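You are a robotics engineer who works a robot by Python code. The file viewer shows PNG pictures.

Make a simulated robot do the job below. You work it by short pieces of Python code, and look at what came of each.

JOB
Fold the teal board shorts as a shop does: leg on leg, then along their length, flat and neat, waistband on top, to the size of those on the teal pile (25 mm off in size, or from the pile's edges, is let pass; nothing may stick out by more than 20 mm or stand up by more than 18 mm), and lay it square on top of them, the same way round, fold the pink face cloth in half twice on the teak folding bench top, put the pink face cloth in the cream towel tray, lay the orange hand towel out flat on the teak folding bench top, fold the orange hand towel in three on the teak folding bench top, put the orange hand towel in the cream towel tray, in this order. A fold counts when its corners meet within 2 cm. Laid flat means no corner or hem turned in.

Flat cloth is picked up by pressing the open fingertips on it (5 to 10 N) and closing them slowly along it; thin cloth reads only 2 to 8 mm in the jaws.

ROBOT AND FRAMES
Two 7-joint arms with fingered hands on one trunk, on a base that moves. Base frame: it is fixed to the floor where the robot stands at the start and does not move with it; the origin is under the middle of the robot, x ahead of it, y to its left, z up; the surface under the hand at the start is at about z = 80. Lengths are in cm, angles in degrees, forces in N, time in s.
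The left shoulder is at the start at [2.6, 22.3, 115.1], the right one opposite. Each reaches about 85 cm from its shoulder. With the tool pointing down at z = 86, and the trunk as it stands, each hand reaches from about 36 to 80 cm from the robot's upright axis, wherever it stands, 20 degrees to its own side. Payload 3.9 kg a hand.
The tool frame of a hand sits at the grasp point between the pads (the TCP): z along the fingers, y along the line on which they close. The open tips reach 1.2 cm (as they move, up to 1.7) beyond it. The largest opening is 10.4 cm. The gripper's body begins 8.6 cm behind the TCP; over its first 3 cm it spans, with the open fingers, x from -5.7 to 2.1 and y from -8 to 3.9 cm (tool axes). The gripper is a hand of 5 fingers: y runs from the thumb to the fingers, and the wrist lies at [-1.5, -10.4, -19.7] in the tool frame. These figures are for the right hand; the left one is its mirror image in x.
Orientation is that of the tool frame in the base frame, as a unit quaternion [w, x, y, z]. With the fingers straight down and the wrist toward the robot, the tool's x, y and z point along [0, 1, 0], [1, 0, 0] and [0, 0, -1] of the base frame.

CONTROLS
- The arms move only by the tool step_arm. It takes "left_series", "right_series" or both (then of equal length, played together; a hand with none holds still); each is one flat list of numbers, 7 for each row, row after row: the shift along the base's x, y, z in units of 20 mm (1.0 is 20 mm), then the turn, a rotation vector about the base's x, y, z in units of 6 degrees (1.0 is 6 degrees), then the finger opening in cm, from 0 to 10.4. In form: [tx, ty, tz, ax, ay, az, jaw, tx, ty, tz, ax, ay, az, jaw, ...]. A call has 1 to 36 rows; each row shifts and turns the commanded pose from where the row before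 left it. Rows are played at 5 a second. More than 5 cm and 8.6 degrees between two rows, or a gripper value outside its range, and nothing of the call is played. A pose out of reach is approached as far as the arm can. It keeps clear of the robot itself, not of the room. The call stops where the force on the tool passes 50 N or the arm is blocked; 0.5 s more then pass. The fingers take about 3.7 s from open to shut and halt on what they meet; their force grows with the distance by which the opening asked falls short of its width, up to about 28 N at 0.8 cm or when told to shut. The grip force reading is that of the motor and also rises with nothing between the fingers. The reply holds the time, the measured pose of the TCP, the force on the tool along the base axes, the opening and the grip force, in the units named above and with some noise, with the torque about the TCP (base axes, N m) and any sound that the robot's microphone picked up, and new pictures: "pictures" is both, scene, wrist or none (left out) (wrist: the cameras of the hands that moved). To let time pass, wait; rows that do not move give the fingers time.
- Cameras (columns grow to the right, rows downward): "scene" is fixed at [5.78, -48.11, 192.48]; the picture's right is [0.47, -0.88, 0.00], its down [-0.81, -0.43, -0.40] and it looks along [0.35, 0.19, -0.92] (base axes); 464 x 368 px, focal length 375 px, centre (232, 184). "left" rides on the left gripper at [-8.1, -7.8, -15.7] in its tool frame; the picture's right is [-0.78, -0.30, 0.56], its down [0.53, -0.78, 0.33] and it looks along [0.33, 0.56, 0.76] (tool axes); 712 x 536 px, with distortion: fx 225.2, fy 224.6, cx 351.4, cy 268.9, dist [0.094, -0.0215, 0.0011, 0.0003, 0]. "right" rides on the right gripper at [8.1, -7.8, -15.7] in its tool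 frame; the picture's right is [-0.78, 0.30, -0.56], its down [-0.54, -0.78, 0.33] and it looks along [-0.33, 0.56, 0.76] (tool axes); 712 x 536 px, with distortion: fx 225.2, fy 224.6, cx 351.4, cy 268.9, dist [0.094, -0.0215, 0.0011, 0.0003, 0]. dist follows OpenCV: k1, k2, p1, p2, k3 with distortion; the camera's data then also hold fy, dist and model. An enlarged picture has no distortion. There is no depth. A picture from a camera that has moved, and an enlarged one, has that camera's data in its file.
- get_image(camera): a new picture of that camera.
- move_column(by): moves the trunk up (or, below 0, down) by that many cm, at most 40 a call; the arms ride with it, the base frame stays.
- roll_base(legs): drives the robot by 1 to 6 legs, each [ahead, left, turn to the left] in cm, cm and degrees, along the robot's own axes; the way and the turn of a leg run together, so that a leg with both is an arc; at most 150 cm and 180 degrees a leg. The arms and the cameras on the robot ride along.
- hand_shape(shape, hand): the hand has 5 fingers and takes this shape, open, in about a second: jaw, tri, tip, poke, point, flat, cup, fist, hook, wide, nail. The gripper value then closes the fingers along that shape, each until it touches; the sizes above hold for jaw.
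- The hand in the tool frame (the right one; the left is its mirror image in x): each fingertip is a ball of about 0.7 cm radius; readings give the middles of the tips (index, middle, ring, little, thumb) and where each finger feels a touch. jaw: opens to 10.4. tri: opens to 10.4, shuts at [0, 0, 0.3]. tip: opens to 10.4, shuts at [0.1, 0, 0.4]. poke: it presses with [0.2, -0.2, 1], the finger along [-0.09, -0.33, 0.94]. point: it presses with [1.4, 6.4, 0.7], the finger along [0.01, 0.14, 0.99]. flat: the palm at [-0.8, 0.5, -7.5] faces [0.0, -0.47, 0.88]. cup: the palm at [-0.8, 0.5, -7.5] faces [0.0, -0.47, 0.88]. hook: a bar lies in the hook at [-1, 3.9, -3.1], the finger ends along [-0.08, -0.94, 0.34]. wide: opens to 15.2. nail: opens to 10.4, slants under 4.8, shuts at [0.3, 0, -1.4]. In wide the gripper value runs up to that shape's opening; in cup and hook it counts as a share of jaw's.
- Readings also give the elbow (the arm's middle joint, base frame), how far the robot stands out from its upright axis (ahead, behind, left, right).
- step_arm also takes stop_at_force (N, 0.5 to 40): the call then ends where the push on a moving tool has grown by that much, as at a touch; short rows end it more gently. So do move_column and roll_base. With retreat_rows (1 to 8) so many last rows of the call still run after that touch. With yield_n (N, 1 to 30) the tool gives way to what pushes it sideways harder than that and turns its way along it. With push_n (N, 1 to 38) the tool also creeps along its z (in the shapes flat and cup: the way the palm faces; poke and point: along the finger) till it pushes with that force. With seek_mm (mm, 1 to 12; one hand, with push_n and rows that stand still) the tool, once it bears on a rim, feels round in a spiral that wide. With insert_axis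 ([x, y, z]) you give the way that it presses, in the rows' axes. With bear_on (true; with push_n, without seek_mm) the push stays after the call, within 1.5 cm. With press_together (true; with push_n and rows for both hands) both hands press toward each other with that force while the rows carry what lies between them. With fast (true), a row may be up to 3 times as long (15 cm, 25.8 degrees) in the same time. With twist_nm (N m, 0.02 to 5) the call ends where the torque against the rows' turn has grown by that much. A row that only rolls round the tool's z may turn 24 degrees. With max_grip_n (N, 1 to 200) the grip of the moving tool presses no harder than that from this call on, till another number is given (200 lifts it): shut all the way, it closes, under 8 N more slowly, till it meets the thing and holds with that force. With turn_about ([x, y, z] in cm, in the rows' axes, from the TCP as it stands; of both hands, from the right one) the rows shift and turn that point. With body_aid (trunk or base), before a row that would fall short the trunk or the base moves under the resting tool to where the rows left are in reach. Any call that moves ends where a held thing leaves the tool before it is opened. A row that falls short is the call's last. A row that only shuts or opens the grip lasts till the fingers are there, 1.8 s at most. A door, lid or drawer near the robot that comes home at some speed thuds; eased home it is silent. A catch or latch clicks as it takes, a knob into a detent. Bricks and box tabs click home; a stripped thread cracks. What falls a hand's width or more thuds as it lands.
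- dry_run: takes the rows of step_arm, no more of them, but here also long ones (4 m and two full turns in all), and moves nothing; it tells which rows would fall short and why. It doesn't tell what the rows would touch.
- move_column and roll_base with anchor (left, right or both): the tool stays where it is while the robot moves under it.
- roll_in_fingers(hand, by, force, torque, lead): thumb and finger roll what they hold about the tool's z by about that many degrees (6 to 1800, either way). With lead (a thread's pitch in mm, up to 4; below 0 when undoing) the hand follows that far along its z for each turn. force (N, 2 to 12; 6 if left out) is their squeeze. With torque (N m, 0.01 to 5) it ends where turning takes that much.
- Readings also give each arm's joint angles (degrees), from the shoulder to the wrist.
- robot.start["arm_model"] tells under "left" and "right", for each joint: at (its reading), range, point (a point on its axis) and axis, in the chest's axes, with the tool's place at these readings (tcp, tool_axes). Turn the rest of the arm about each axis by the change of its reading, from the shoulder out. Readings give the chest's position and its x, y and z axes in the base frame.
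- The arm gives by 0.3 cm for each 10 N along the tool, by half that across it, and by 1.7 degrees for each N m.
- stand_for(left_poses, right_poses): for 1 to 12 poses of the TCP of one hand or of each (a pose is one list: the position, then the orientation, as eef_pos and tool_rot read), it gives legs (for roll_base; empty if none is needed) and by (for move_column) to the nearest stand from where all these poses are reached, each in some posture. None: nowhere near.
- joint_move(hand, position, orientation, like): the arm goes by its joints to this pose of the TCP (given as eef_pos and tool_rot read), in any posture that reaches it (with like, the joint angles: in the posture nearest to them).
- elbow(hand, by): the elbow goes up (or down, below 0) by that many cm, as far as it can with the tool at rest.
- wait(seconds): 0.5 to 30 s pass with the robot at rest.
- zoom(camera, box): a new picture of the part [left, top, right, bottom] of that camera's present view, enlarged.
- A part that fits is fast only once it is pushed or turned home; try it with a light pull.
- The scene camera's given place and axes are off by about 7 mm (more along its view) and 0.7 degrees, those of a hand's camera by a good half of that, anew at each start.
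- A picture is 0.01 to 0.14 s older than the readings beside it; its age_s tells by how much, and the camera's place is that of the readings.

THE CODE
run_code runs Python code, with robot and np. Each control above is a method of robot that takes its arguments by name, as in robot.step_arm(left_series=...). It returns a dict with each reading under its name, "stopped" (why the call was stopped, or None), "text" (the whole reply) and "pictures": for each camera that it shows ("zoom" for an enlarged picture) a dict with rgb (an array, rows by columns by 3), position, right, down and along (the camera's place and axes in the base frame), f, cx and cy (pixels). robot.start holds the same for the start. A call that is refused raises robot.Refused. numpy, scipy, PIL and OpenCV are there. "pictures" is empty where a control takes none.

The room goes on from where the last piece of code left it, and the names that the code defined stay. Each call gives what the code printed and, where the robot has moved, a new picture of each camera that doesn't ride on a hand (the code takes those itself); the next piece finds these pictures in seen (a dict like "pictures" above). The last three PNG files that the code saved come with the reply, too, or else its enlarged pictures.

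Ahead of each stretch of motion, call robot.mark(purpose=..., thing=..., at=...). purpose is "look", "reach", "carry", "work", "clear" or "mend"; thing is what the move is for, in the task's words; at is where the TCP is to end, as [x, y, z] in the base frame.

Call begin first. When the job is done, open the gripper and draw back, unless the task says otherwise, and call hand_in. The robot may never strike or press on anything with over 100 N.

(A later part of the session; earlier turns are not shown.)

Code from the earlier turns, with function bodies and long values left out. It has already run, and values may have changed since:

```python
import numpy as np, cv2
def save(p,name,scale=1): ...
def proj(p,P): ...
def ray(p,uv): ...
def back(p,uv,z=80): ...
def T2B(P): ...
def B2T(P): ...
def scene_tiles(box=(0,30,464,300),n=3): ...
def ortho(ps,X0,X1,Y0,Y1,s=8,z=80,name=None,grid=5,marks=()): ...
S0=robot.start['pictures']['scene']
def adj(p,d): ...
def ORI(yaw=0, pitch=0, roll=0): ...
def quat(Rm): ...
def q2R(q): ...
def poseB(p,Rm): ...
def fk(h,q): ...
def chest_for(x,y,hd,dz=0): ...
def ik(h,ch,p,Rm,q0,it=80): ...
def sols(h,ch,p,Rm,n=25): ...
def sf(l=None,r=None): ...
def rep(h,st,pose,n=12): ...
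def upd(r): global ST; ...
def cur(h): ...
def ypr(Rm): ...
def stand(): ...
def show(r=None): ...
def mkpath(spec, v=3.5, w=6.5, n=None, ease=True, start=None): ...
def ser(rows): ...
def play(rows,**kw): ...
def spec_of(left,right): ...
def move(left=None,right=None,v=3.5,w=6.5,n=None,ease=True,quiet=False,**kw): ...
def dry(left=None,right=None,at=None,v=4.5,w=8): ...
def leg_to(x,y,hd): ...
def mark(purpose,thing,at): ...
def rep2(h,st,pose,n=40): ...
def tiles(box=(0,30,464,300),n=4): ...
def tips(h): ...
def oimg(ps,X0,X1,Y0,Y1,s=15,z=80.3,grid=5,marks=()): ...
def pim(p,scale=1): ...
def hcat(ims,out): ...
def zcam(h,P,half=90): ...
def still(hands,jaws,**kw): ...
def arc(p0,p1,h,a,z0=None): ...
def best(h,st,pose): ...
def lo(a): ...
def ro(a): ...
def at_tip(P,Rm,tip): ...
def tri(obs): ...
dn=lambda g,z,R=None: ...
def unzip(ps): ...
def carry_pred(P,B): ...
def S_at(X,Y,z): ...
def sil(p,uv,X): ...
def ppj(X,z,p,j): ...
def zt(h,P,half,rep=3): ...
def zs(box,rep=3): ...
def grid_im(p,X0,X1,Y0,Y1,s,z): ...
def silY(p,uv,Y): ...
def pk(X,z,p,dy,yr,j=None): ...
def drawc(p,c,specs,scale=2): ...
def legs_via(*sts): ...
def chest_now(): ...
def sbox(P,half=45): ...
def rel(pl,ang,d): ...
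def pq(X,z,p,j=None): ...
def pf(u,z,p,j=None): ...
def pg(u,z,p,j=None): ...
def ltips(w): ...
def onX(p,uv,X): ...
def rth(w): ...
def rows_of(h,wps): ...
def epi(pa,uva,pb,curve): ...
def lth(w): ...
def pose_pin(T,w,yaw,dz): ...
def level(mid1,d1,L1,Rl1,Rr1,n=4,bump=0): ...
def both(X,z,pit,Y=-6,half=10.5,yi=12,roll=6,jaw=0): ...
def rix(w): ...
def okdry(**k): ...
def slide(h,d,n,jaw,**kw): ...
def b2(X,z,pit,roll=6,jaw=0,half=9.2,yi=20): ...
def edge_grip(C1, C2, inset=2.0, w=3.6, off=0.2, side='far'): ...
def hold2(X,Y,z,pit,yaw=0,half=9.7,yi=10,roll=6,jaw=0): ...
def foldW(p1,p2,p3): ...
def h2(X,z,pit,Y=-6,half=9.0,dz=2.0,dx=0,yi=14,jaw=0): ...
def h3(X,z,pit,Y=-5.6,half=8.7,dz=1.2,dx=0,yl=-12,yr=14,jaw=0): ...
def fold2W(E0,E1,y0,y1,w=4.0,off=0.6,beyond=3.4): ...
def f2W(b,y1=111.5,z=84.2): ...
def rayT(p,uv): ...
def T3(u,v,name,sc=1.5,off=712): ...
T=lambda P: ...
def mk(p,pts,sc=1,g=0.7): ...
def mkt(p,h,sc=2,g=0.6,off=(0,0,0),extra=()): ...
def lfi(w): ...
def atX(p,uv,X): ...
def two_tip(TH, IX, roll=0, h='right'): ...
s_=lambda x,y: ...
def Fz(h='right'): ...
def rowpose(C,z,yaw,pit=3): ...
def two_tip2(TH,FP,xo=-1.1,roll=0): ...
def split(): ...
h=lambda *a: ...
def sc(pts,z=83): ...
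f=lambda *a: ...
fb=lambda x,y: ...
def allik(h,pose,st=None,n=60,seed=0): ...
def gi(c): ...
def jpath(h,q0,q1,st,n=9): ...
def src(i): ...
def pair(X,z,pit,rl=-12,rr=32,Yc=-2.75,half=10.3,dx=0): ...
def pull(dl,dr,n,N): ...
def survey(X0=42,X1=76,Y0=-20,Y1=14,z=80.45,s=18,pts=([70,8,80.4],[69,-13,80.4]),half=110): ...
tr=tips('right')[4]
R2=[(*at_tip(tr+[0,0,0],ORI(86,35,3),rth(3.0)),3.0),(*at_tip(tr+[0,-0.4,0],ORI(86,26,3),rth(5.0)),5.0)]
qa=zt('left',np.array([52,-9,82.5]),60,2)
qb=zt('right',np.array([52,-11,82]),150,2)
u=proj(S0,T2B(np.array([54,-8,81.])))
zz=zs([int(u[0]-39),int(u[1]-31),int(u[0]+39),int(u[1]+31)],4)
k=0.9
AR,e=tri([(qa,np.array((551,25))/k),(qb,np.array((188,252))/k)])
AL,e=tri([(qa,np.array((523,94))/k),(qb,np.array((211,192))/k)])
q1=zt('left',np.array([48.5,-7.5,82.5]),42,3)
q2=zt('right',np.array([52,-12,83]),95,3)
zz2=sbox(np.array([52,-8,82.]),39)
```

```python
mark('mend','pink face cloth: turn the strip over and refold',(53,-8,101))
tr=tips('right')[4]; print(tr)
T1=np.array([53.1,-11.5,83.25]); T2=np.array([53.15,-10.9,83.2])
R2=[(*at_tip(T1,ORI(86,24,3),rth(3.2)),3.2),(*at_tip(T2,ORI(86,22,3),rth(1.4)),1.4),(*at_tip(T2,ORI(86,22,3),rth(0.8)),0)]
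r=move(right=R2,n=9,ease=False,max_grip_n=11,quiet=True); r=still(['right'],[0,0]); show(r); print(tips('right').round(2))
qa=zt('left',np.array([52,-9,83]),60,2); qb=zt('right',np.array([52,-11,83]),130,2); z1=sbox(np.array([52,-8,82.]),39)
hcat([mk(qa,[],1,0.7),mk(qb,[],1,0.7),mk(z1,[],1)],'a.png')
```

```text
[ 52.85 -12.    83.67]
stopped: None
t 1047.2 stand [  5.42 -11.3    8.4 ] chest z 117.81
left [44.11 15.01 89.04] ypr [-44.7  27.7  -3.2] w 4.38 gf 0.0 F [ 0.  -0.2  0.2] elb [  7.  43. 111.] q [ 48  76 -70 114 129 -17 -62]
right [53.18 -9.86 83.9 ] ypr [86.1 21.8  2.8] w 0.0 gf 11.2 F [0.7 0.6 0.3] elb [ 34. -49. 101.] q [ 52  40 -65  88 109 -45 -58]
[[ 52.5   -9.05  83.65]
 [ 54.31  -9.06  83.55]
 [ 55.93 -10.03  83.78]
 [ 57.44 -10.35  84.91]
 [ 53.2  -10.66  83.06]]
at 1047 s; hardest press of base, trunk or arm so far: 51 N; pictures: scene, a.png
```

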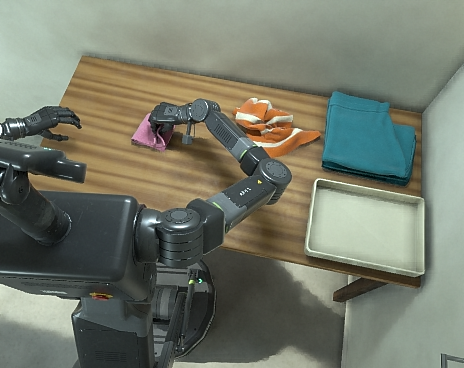

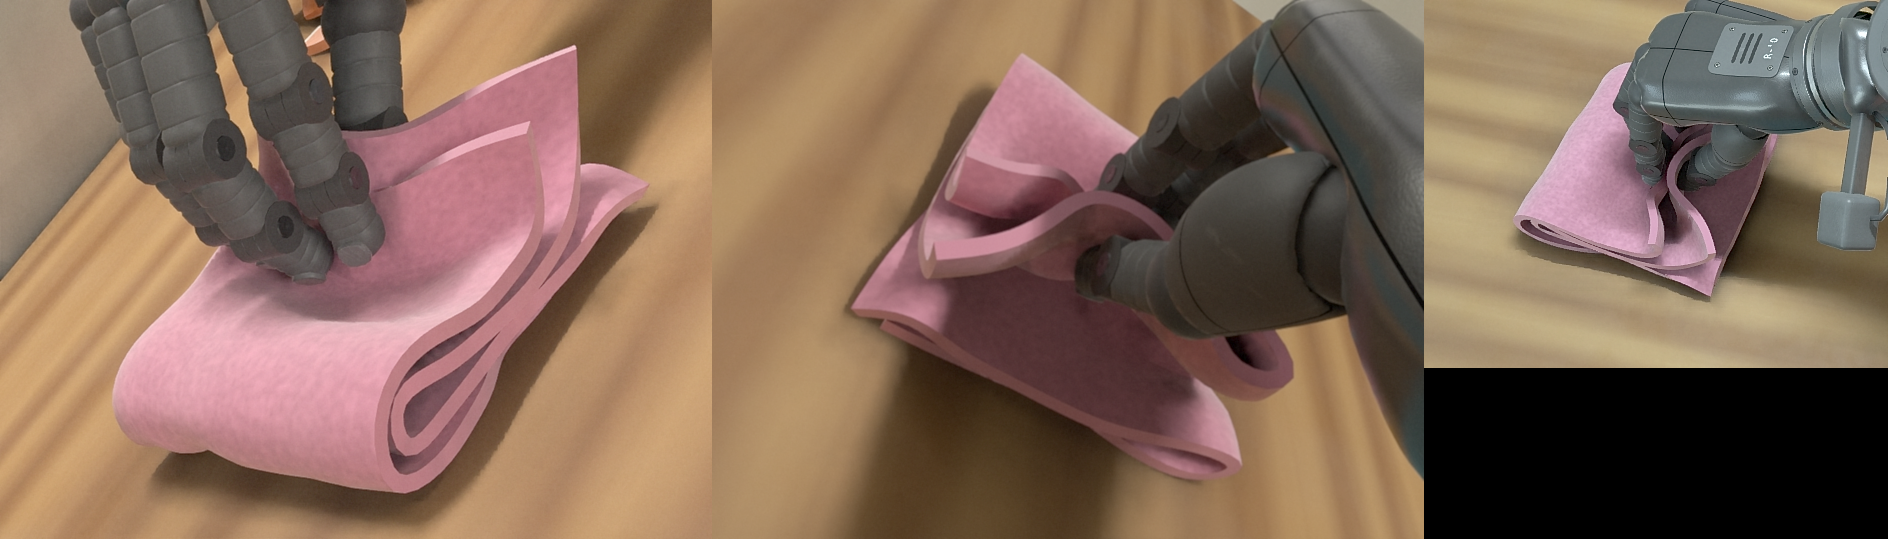

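```python
R2=[((53.2,-8.5,89),ORI(86,12,2),0),((53.2,-9,94),ORI(86,5,1),0),((53.2,-11,98),ORI(86,5,1),0)]
L2=[((44.1,15,90),None,None),((44.1,15,91),None,None),((44.1,15,92),ORI(-45,34,-3),None)]
if okdry(left=L2,right=R2):
    r=move(left=L2,right=R2,v=1.6,w=4,max_grip_n=6)
    qa=zt('left',np.array([53,-10,89]),100,2); qb=zt('right',np.array([53,-10,89]),150,2); z1=sbox(np.array([52,-10,87.]),42)
    hcat([mk(qa,[],1,0.7),mk(qb,[],1,0.7),mk(z1,[],1)],'a.png')
```

```text
stopped: None
t 1049.9 stand [  5.42 -11.3    8.4 ] chest z 117.81
left [44.13 14.99 91.96] ypr [-45.5  34.2  -2.8] w 4.38 gf 0.0 F [ 0.   0.  -0.3] elb [  6.  43. 111.] q [ 37  77 -58 115 146 -18 -79]
right [ 53.19 -10.95  97.97] ypr [85.9  4.7  1.1] w 0.0 gf 6.0 F [ 1.1  0.8 -0.6] elb [ 39. -49. 112.] q [ 78  40 -71  98  98 -62 -25]
at 1050 s; hardest press of base, trunk or arm so far: 51 N; pictures: scene, a.png
```

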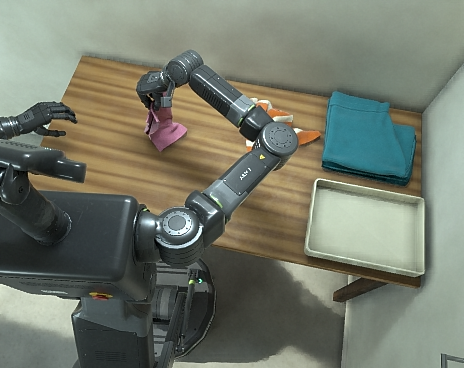

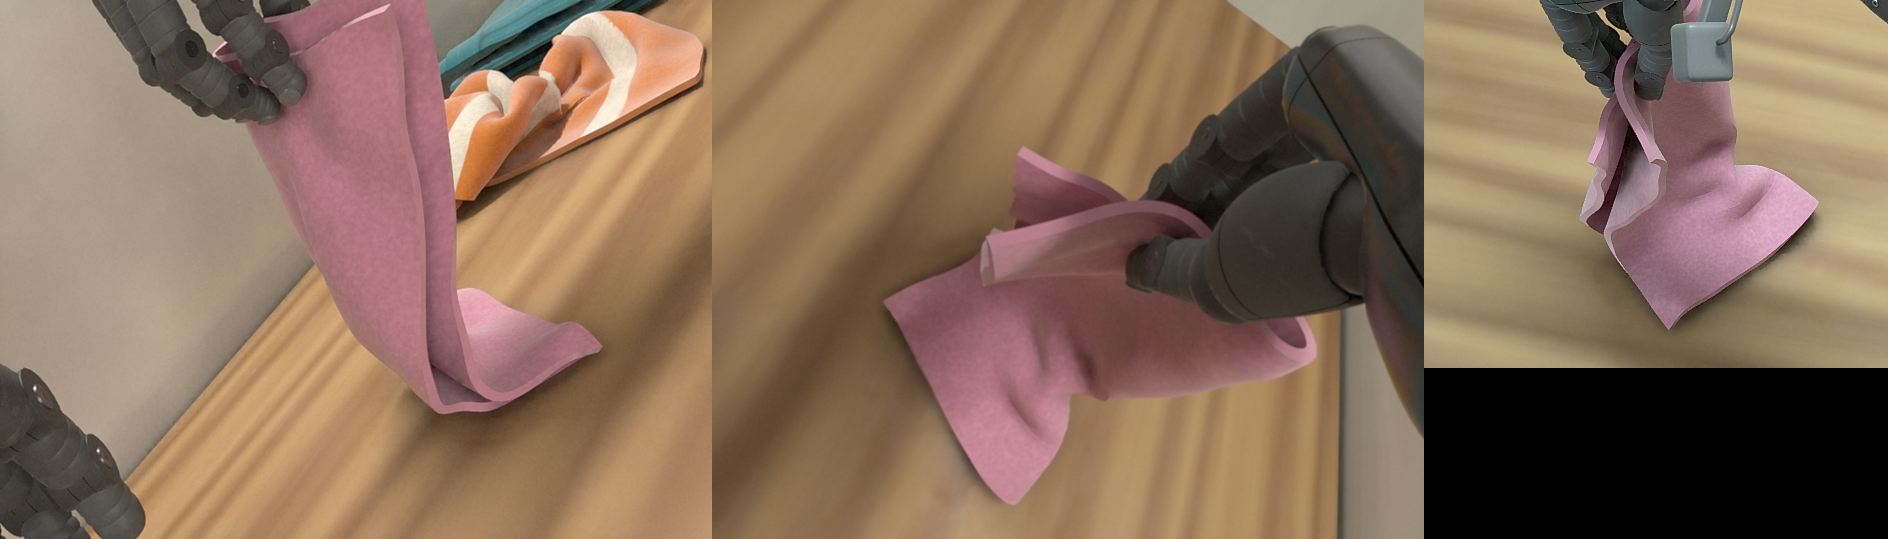

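```python
R2=[((53.2,-10,101.5),ORI(86,12,1),0),((53.2,-8,103.3),ORI(86,20,1),0)]
if okdry(right=R2):
    r=move(right=R2,v=1.3,w=4,max_grip_n=3.5)
    qa=zt('left',np.array([53,-8,92]),110,2); qb=zt('right',np.array([53,-8,92]),150,2); z1=sbox(np.array([52,-8,90.]),42)
    hcat([mk(qa,[],1,0.7),mk(qb,[],1,0.7),mk(z1,[],1)],'a.png')
```

```text
stopped: None
t 1052.0 stand [  5.42 -11.3    8.4 ] chest z 117.8
left [44.13 15.   91.95] ypr [-45.5  34.2  -2.8] w 4.38 gf 0.1 F [-0.  -0.1 -0.3] elb [  6.  43. 111.] q [ 37  77 -58 115 146 -18 -79]
right [ 53.23  -8.02 103.28] ypr [85.9 20.1  0.9] w 0.0 gf 3.7 F [ 1.2  1.  -0.6] elb [ 38. -50. 111.] q [ 75  42 -65  99 105 -54 -30]
at 1053 s; hardest press of base, trunk or arm so far: 51 N; pictures: scene, a.png
```

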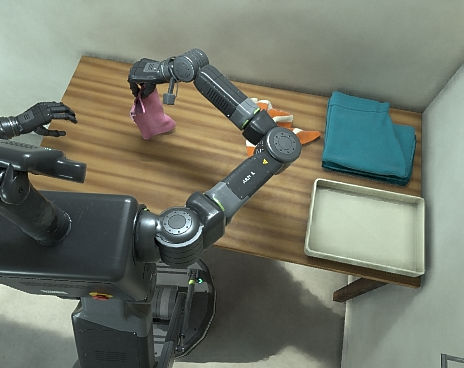

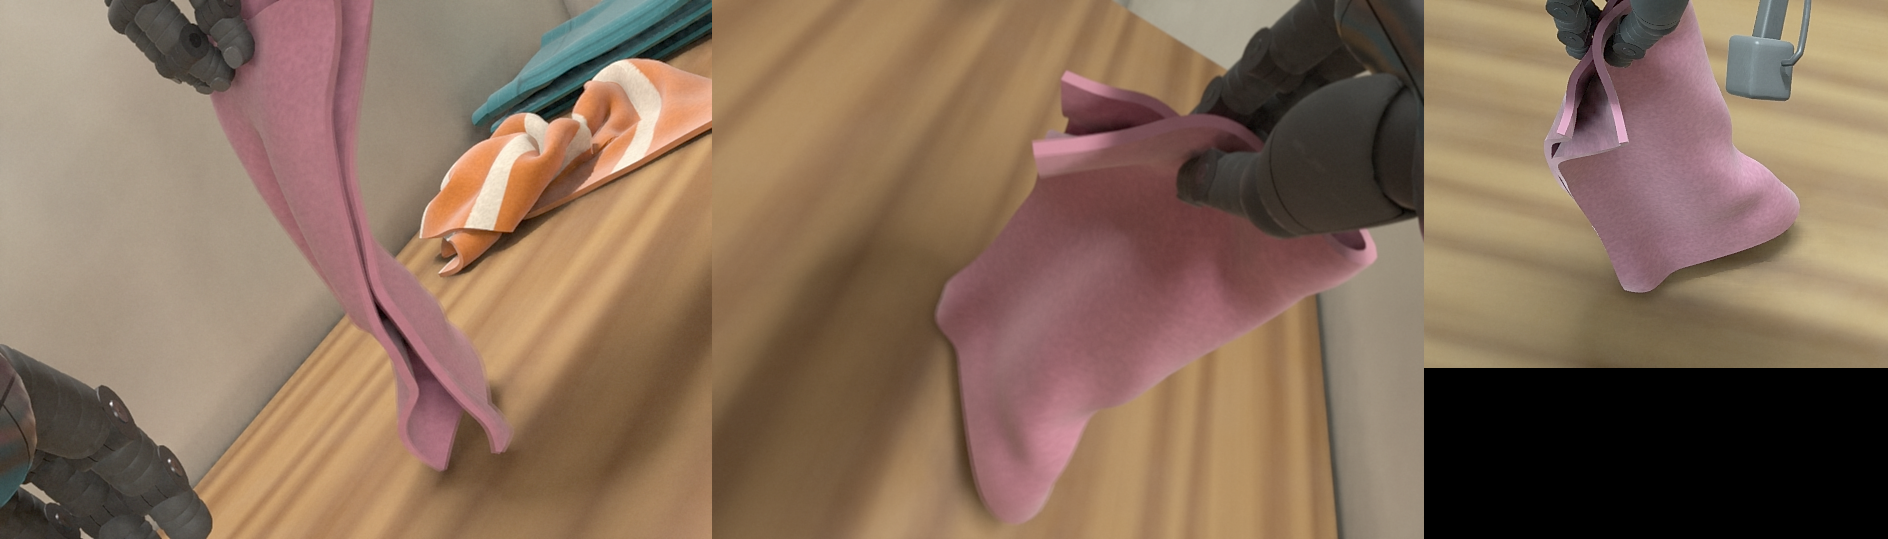

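```python
R2=[((53.2,-2,104),ORI(86,42,1),0),((53.2,-2.5,101.5),ORI(86,52,1),0),((53.2,-8,97.5),ORI(86,52,1),0),((53.2,-14,92.5),ORI(86,50,1),0)]
L2=[((41,22,92),ORI(-45,32,-3),None),(None,None,None),(None,None,None),(None,None,None)]
if okdry(left=L2,right=R2):
    r=move(left=L2,right=R2,v=1.6,w=5,max_grip_n=5)
    qa=zt('left',np.array([53,-5,85]),90,2); qb=zt('right',np.array([53,-4,84]),130,2); z1=sbox(np.array([52,-5,84.]),42)
    hcat([mk(qa,[],1,0.7),mk(qb,[],1,0.7),mk(z1,[],1)],'a.png')
```

```text
stopped: None
t 1057.4 stand [  5.42 -11.3    8.4 ] chest z 117.83
left [40.94 21.98 92.  ] ypr [-44.6  32.2  -3.4] w 4.38 gf 0.1 F [ 0.1 -0.7 -0.2] elb [  2.  44. 114.] q [  9  86 -32 111 162 -28 -94]
right [ 53.14 -14.05  92.53] ypr [85.8 50.2  1.3] w 0.0 gf 5.2 F [ 1.3  0.8 -0.3] elb [ 28. -52.  96.] q [ 32  41 -35  90 133 -53 -82]
at 1058 s; hardest press of base, trunk or arm so far: 51 N; pictures: scene, a.png
```

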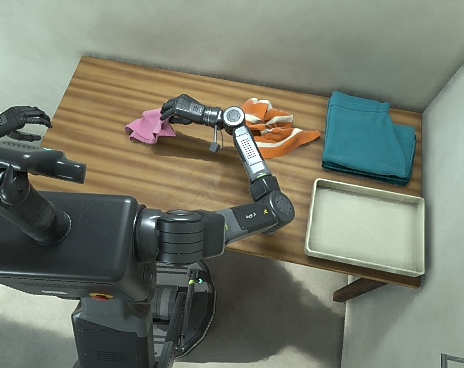

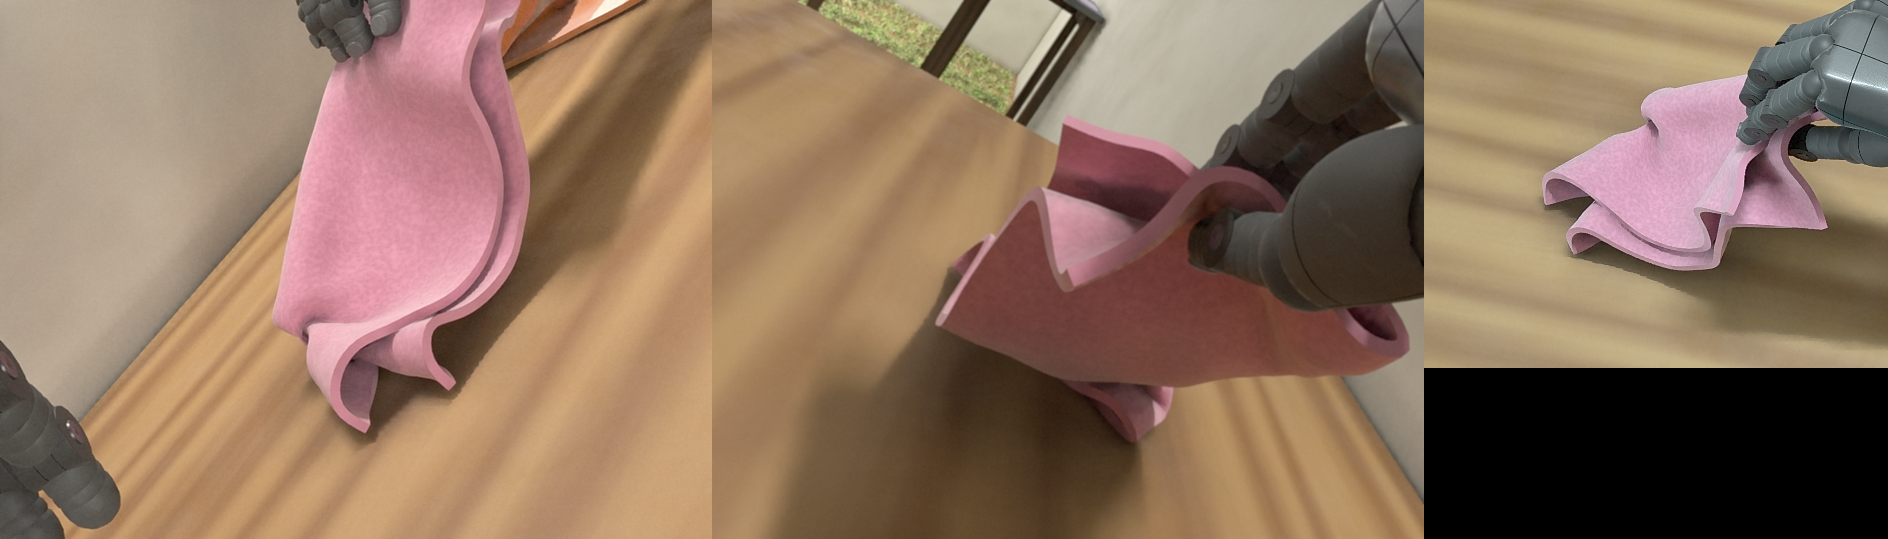

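```python
R2=[((52.5,-18,93.5),ORI(86,48,1),0),((52,-22.5,93),ORI(86,46,1),0)]
if okdry(right=R2):
    r=move(right=R2,v=2.2,w=5)
    qa=zt('left',np.array([52,-10,84]),75,2); qb=zt('right',np.array([52,-10,84]),130,2); z1=sbox(np.array([52,-10,84.]),42)
    hcat([mk(qa,[],1,0.7),mk(qb,[],1,0.7),mk(z1,[],1)],'a.png')
```

```text
stopped: None
t 1060.1 stand [  5.42 -11.3    8.4 ] chest z 117.83
left [40.93 21.94 92.02] ypr [-44.5  32.2  -3.3] w 4.38 gf 0.1 F [ 0.1 -0.5 -0.1] elb [  2.  44. 114.] q [  9  86 -32 111 162 -28 -94]
right [ 52.05 -22.47  92.95] ypr [86.3 46.1  1.1] w 0.0 gf 4.6 F [ 1.   0.9 -0.4] elb [ 25. -56.  99.] q [ 28  52 -30  91 137 -60 -84]
at 1060 s; hardest press of base, trunk or arm so far: 51 N; pictures: scene, a.png
```

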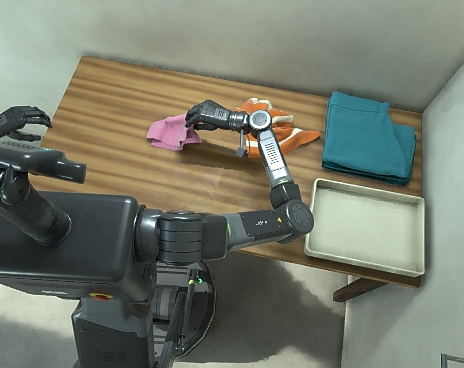

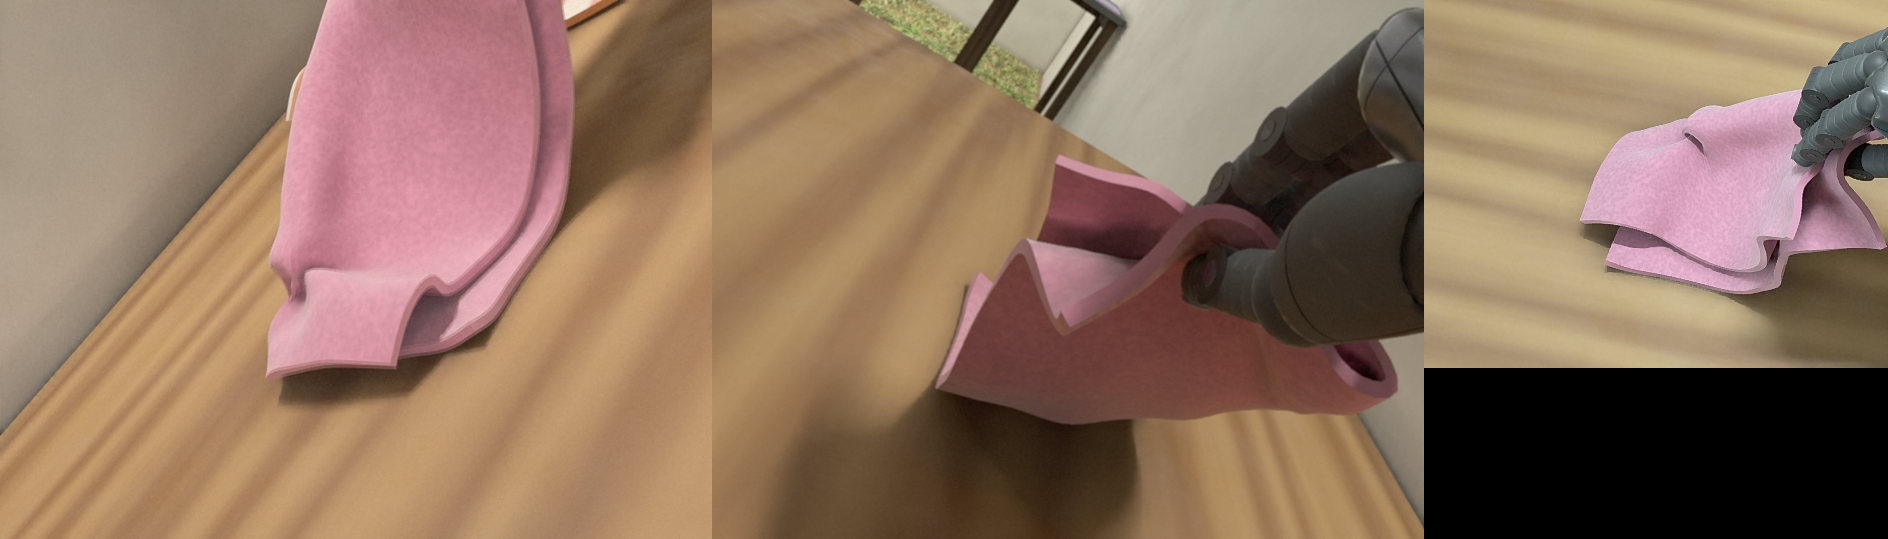

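```python
R2=[((52,-22.8,91),ORI(86,34,1),0),((52,-22,89.3),ORI(86,20,1),0)]
L2=[((42,12,91),ORI(-40,30,-3),None),((42.5,3,88),ORI(-35,28,-3),3.6)]
if okdry(left=L2,right=R2):
    r=move(left=L2,right=R2,v=2.4,w=5)
    qa=zt('left',np.array([52,-8,82]),110,2); qb=zt('right',np.array([52,-14,84]),170,2)
    u=proj(S0,T2B(np.array([52,-12,82.]))); zz=zs([int(u[0]-42),int(u[1]-33),int(u[0]+42),int(u[1]+33)],4)
    hcat([mk(qa,[],1,0.7),mk(qb,[],1,0.7)],'a.png'); hcat([mk(zz,[],2),oimg([zz],42,64,-26,2,s=28,z=81)],'b.png')
```

```text
stopped: None
t 1063.5 stand [  5.42 -11.3    8.4 ] chest z 117.87
left [42.54  3.04 87.96] ypr [-35.3  28.   -2.7] w 3.71 gf 0.0 F [-0.1 -0.5 -0.2] elb [  8.  38. 100.] q [ 22  55 -48 130  28 -32  27]
right [ 52.1  -22.06  89.32] ypr [85.9 20.   0.9] w 0.0 gf 5.0 F [ 1.   0.7 -0.2] elb [ 28. -57. 104.] q [ 43  55 -47  98 111 -57 -59]
at 1064 s; hardest press of base, trunk or arm so far: 51 N; pictures: scene, a.png, b.png
```

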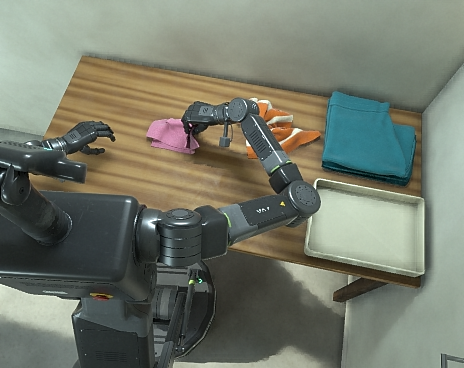

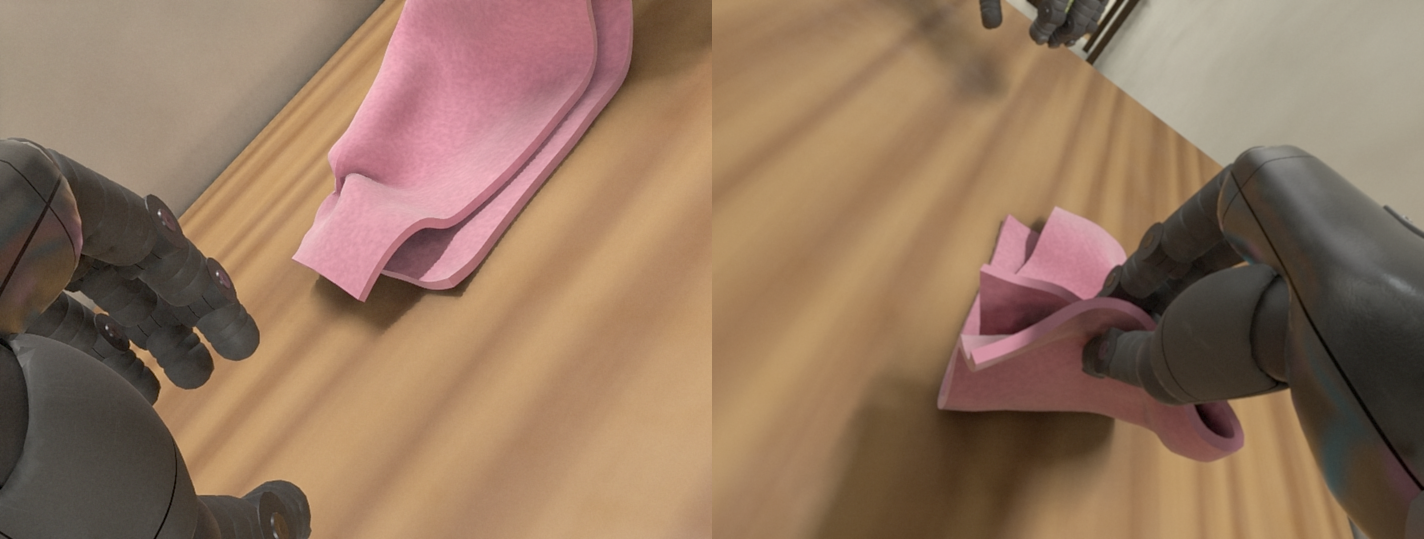

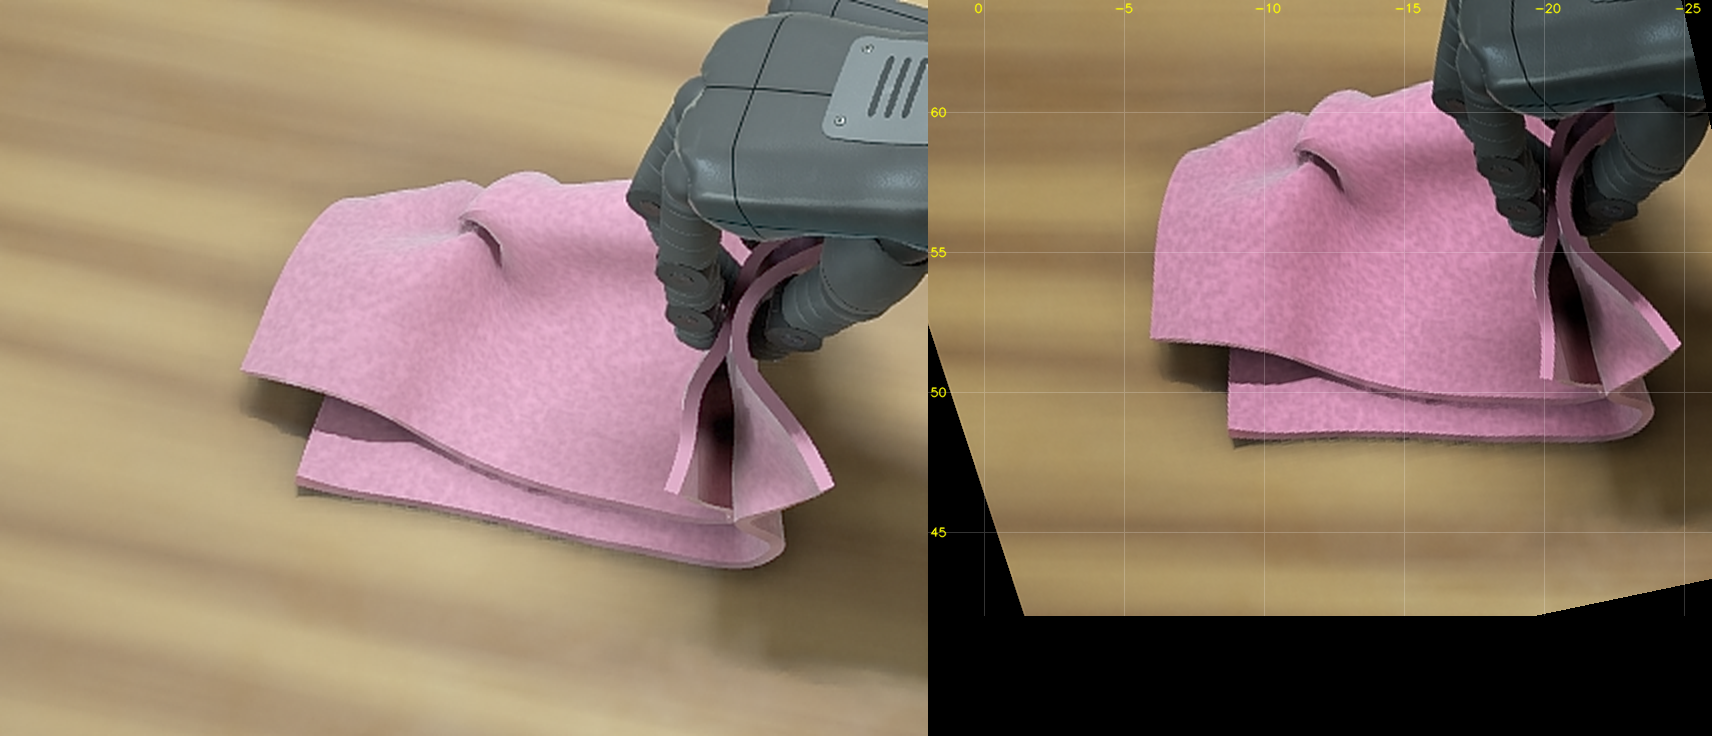

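```python
BL,e=tri([(qa,(362,298)),(zz,np.array((241,370))/2)]); print('BL',BL,e)
BR,e=tri([(qa,(457,287)),(zz,np.array((297,482))/2)]); print('BR',BR,e)
print('BL3',tri([(qa,(362,298)),(qb,(344,207))]),'BR3',tri([(qa,(457,287)),(qb,(296,215))]))
Le=np.array([(241,370),(325,393),(400,430),(470,465),(560,495),(700,520)])/2
for uv in ((385,255),(405,228),(440,222),(480,198),(530,145)): print('Ledge',epi(qa,uv,zz,Le))
Be=np.array([(241,370),(262,320),(285,265),(310,225),(340,200)])/2
for uv in ((330,280),(295,260)): print('Bedge',epi(qa,uv,zz,Be))
print('knot',tri([(qa,(340,185)),(zz,np.array((465,228))/2)]))
```

```text
BL [51.33 -6.4  81.82] [4.0, 2.7]
BR [48.54 -8.73 80.49] [4.6, 2.9]
BL3 (array([51.24, -6.3 , 82.08]), [7.5, 4.5]) BR3 (array([48.4 , -8.48, 80.9 ]), [10.6, 6.3])
Ledge (array([51.03, -8.48, 82.34]), [0.3, 0.3], array([151., 193.]))
Ledge (array([50.62, -9.76, 82.72]), [0.2, 0.0], array([168., 199.]))
Ledge (array([ 50.65, -11.4 ,  81.5 ]), [0.1, 0.1], array([198., 214.]))
Ledge (array([ 50.25, -13.53,  80.93]), [0.2, 0.2], array([231., 231.]))
Ledge (array([ 49.65, -16.8 ,  81.07]), [0.1, 0.1], array([280., 248.]))
Bedge (array([52.98, -6.63, 82.46]), [0.1, 0.0], array([131., 160.]))
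Bedge (array([55.83, -7.14, 82.91]), [0.1, 0.2], array([151., 119.]))
knot (array([ 57.01, -12.08,  83.18]), [0.6, 0.4])
at 1064 s; hardest press of base, trunk or arm so far: 51 N; pictures: none, as the robot has not moved
```

```python
RL=ORI(-40,42,-2); wj=3.2
Th=np.array([52.4,-7.35,81.0]); d=np.array([np.cos(np.radians(-40)),np.sin(np.radians(-40)),0])
mark('mend','pink face cloth: re-lay the upper corner',at_tip(Th,RL,lth(wj))[0])
L2=[(*at_tip(Th-d*4.5+[0,0,0.5],RL,lth(wj)),wj),(*at_tip(Th-d*2.5,RL,lth(wj)),wj),(*at_tip(Th,RL,lth(wj)),wj)]
if okdry(left=L2):
    r=move(left=L2,v=1.3,w=5,max_grip_n=1)
    qa=zt('left',np.array([52,-8,82]),110,2); qb=zt('right',np.array([52,-8,82]),60,2); z1=sbox(np.array([52,-10,82.]),39)
    hcat([mk(qa,[],1,0.7),mk(qb,[],1,0.7),mk(z1,[],1)],'a.png'); print(tips('left').round(2))
```

```text
stopped: None
t 1067.7 stand [  5.42 -11.3    8.4 ] chest z 117.87
left [53.68 -8.39 82.88] ypr [-39.9  41.6  -1.9] w 3.33 gf 0.1 F [-0.3 -0.1  0. ] elb [17. 27. 92.] q [ 30  29 -58  98  22 -12  19]
right [ 52.09 -22.09  89.28] ypr [85.9 20.   0.9] w 0.0 gf 4.6 F [ 0.8  0.7 -0.3] elb [ 28. -57. 104.] q [ 43  55 -47  98 111 -57 -59]
[[ 54.86 -10.17  84.15]
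 [ 55.98  -8.83  84.24]
 [ 56.88  -7.4   84.33]
 [ 57.46  -5.91  85.41]
 [ 52.5   -7.35  81.1 ]]
at 1068 s; hardest press of base, trunk or arm so far: 51 N; pictures: scene, a.png
```

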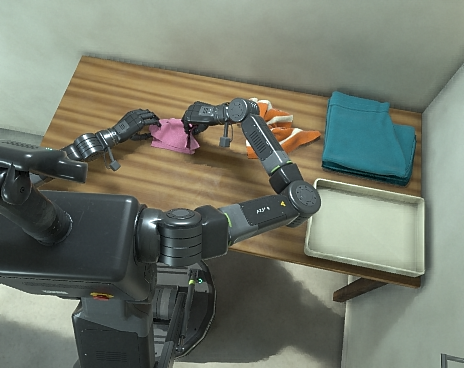

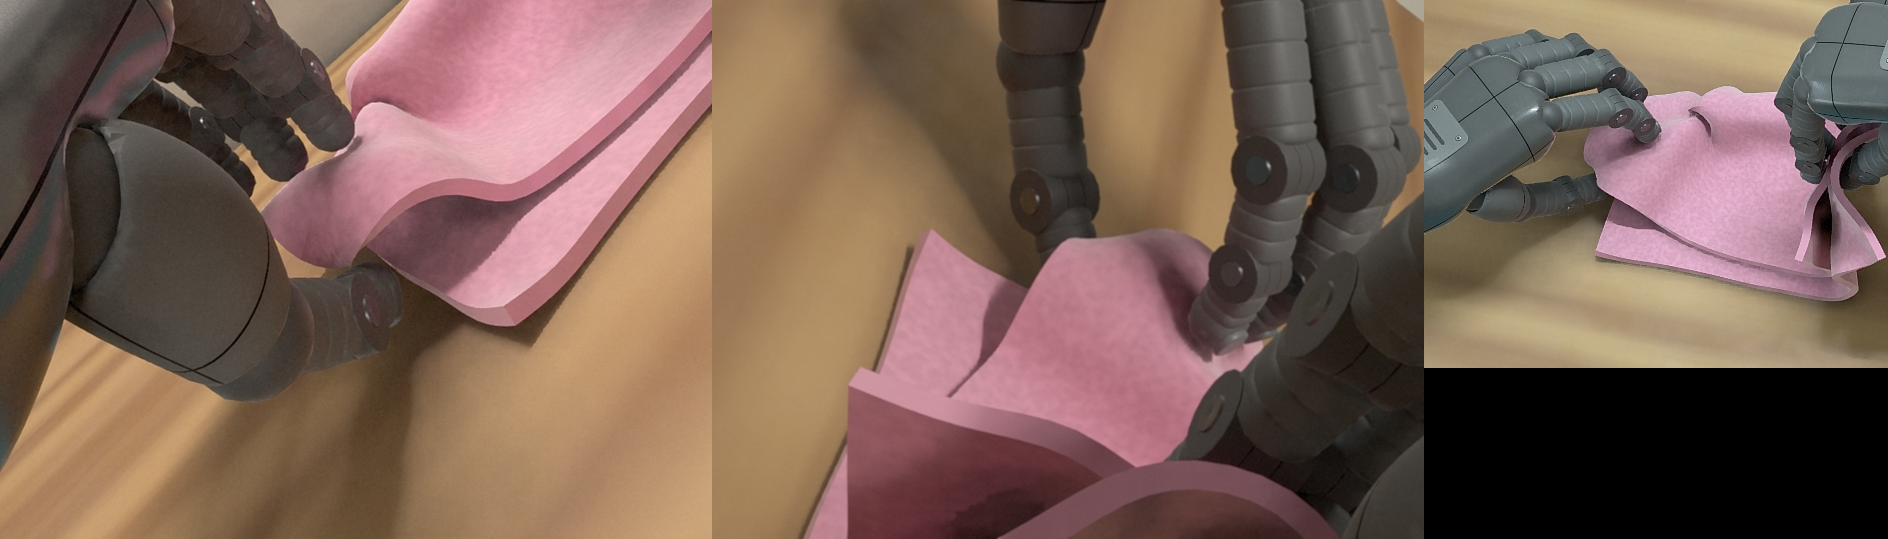

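```python
qa=zt('left',np.array([52.6,-7.5,82]),55,3); z1=sbox(np.array([52,-8,82.]),39)
hcat([mk(qa,[],1.3,0.55),mk(z1,[],2,0.8)],'a.png')
```

```text
at 1068 s; hardest press of base, trunk or arm so far: 51 N; pictures: a.png
```

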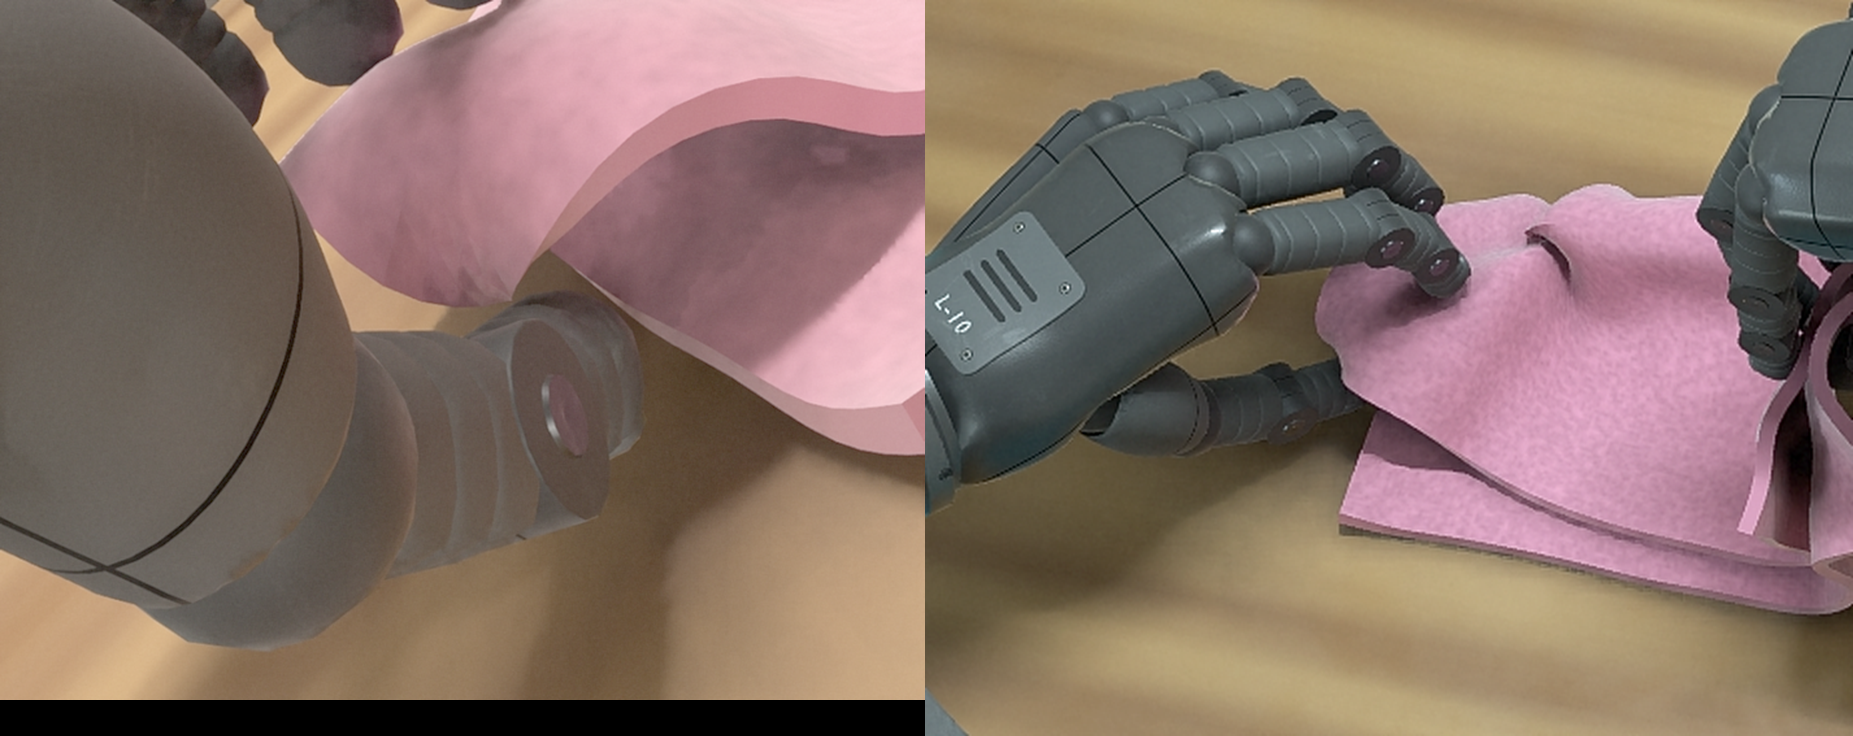

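```python
RL2=ORI(-76,44,-2)
L2=[(*at_tip(Th-d*2.6+[0,0,0.1],RL,lth(wj)),wj),(*at_tip([53.4,-4.0,81.0],RL2,lth(wj)),wj)]
if okdry(left=L2+[(*at_tip([54,-7.6,81.0],RL2,lth(wj)),wj)]):
    r=move(left=L2,v=1.3,w=6)
    qa=zt('left',np.array([53,-7,82]),110,2); qb=zt('right',np.array([52,-8,82]),60,2); z1=sbox(np.array([52,-10,82.]),39)
    hcat([mk(qa,[],1,0.7),mk(qb,[],1,0.7),mk(z1,[],1)],'a.png'); print(tips('left').round(2))
```

```text
stopped: None
t 1070.1 stand [  5.42 -11.3    8.4 ] chest z 117.87
left [53.73 -5.41 82.91] ypr [-75.9  44.1  -2.4] w 3.33 gf 0.1 F [-0.2 -0.5  0.3] elb [ 30.  29. 108.] q [  74   28 -114   68   21   46   49]
right [ 52.11 -22.08  89.27] ypr [85.9 20.   0.9] w 0.0 gf 5.3 F [ 0.8  0.6 -0.1] elb [ 28. -57. 104.] q [ 43  55 -47  98 111 -57 -59]
[[53.62 -7.48 84.27]
 [55.32 -7.06 84.35]
 [56.88 -6.44 84.42]
 [58.23 -5.53 85.46]
 [53.4  -3.95 81.06]]
at 1070 s; hardest press of base, trunk or arm so far: 51 N; pictures: scene, a.png
```

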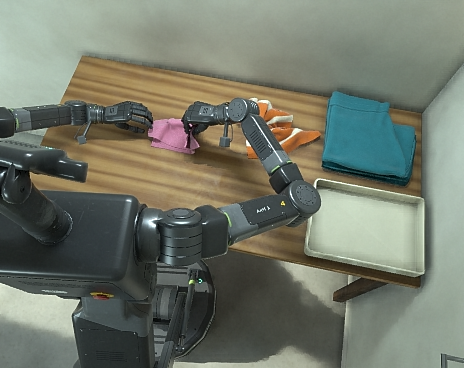

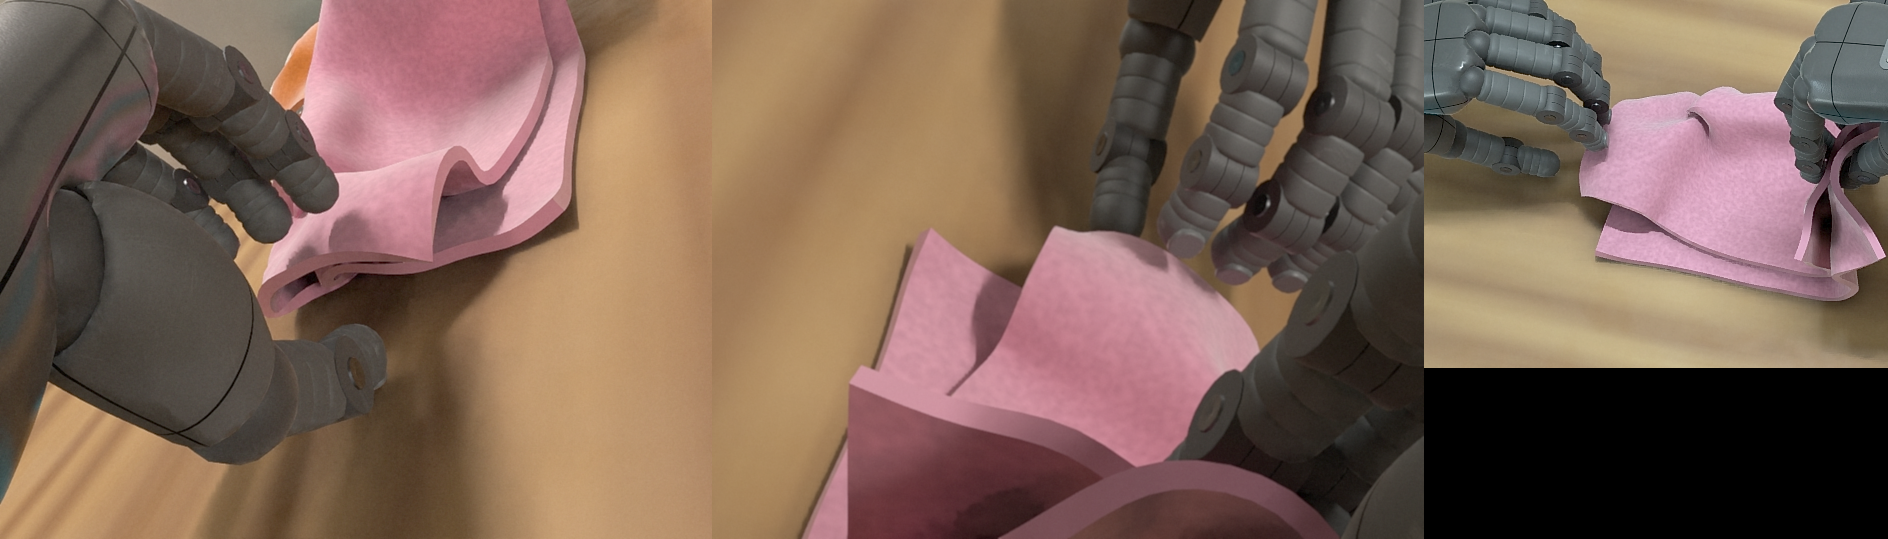

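```python
Be=np.array([(157,194),(157,175),(160,150),(170,125),(185,103)],float)
for uv in ((433,261),(400,257),(370,256),(335,257),(300,267)): print(epi(qa,uv,z1,Be))
Be2=np.array([(345,227),(385,231),(420,234),(455,252),(500,285),(535,325)],float)
for uv in ((433,261),(400,257),(370,256),(335,257),(300,267)): print('r',epi(qa,uv,qb,Be2))
print('BR',tri([(qa,(562,200)),(z1,(172,256))]),tri([(qa,(562,200)),(qb,(218,230))]))
```

```text
(array([51.5 , -7.14, 81.58]), [10.5, 4.7], array([157., 194.]))
(array([51.92, -7.07, 81.96]), [0.5, 0.3], array([157., 189.]))
(array([52.58, -6.96, 82.38]), [0.5, 0.3], array([157., 175.]))
(array([53.46, -6.9 , 82.8 ]), [0.3, 0.2], array([159., 158.]))
(array([54.61, -6.9 , 82.97]), [0.3, 0.2], array([164., 139.]))
r (array([51.3 , -6.68, 81.86]), [14.0, 13.8], array([345., 227.]))
r (array([51.7 , -6.66, 82.16]), [0.5, 0.5], array([351., 228.]))
r (array([52.36, -6.61, 82.54]), [0.1, 0.1], array([381., 231.]))
r (array([53.17, -6.48, 82.96]), [0.4, 0.4], array([416., 234.]))
r (array([54.34, -6.53, 83.12]), [0.4, 0.5], array([457., 254.]))
BR (array([48.22, -8.84, 80.9 ]), [7.2, 3.0]) (array([48.35, -8.47, 81.13]), [17.4, 18.0])
at 1070 s; hardest press of base, trunk or arm so far: 51 N; pictures: none, as the robot has not moved
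```

```python
T1=np.array([53.6,-7.9,81.05])
r=move(left=[(*at_tip(T1,RL2,lth(wj)),wj)],v=1.2,quiet=True)
RL3=ORI(-76,50,-2)
L2=[(*at_tip(T1+[0,0,0.5],ORI(-76,48,-2),lth(1.8)),1.8),(*at_tip(T1+[0,0,0.9],RL3,lth(0.3)),0)]
r=move(left=L2,n=7,ease=False,max_grip_n=7,quiet=True); r=still(['left'],[0,0]); show(r); print(tips('left').round(2))
qa=zt('left',np.array([53,-8,82]),110,2); qb=zt('right',np.array([52,-8,82]),60,2); z1=sbox(np.array([52,-10,82.]),39)
hcat([mk(qa,[],1,0.7),mk(qb,[],1,0.7),mk(z1,[],1)],'a.png')
```

```text
stopped: None
t 1074.0 stand [  5.42 -11.3    8.4 ] chest z 117.87
left [53.7  -8.28 82.88] ypr [-75.5  50.3  -2.2] w 0.93 gf 6.9 F [ 0.1 -0.5  0.3] elb [ 30.  27. 105.] q [  68   26 -108   66   23   48   45]
right [ 52.12 -22.09  89.27] ypr [85.9 20.   0.9] w 0.0 gf 5.4 F [ 0.5  0.7 -0.3] elb [ 28. -57. 104.] q [ 43  55 -47  98 111 -57 -59]
[[53.26 -9.23 83.41]
 [54.98 -8.84 83.46]
 [56.57 -8.11 83.36]
 [57.8  -6.98 84.26]
 [53.54 -8.05 82.41]]
at 1074 s; hardest press of base, trunk or arm so far: 51 N; pictures: scene, a.png
```

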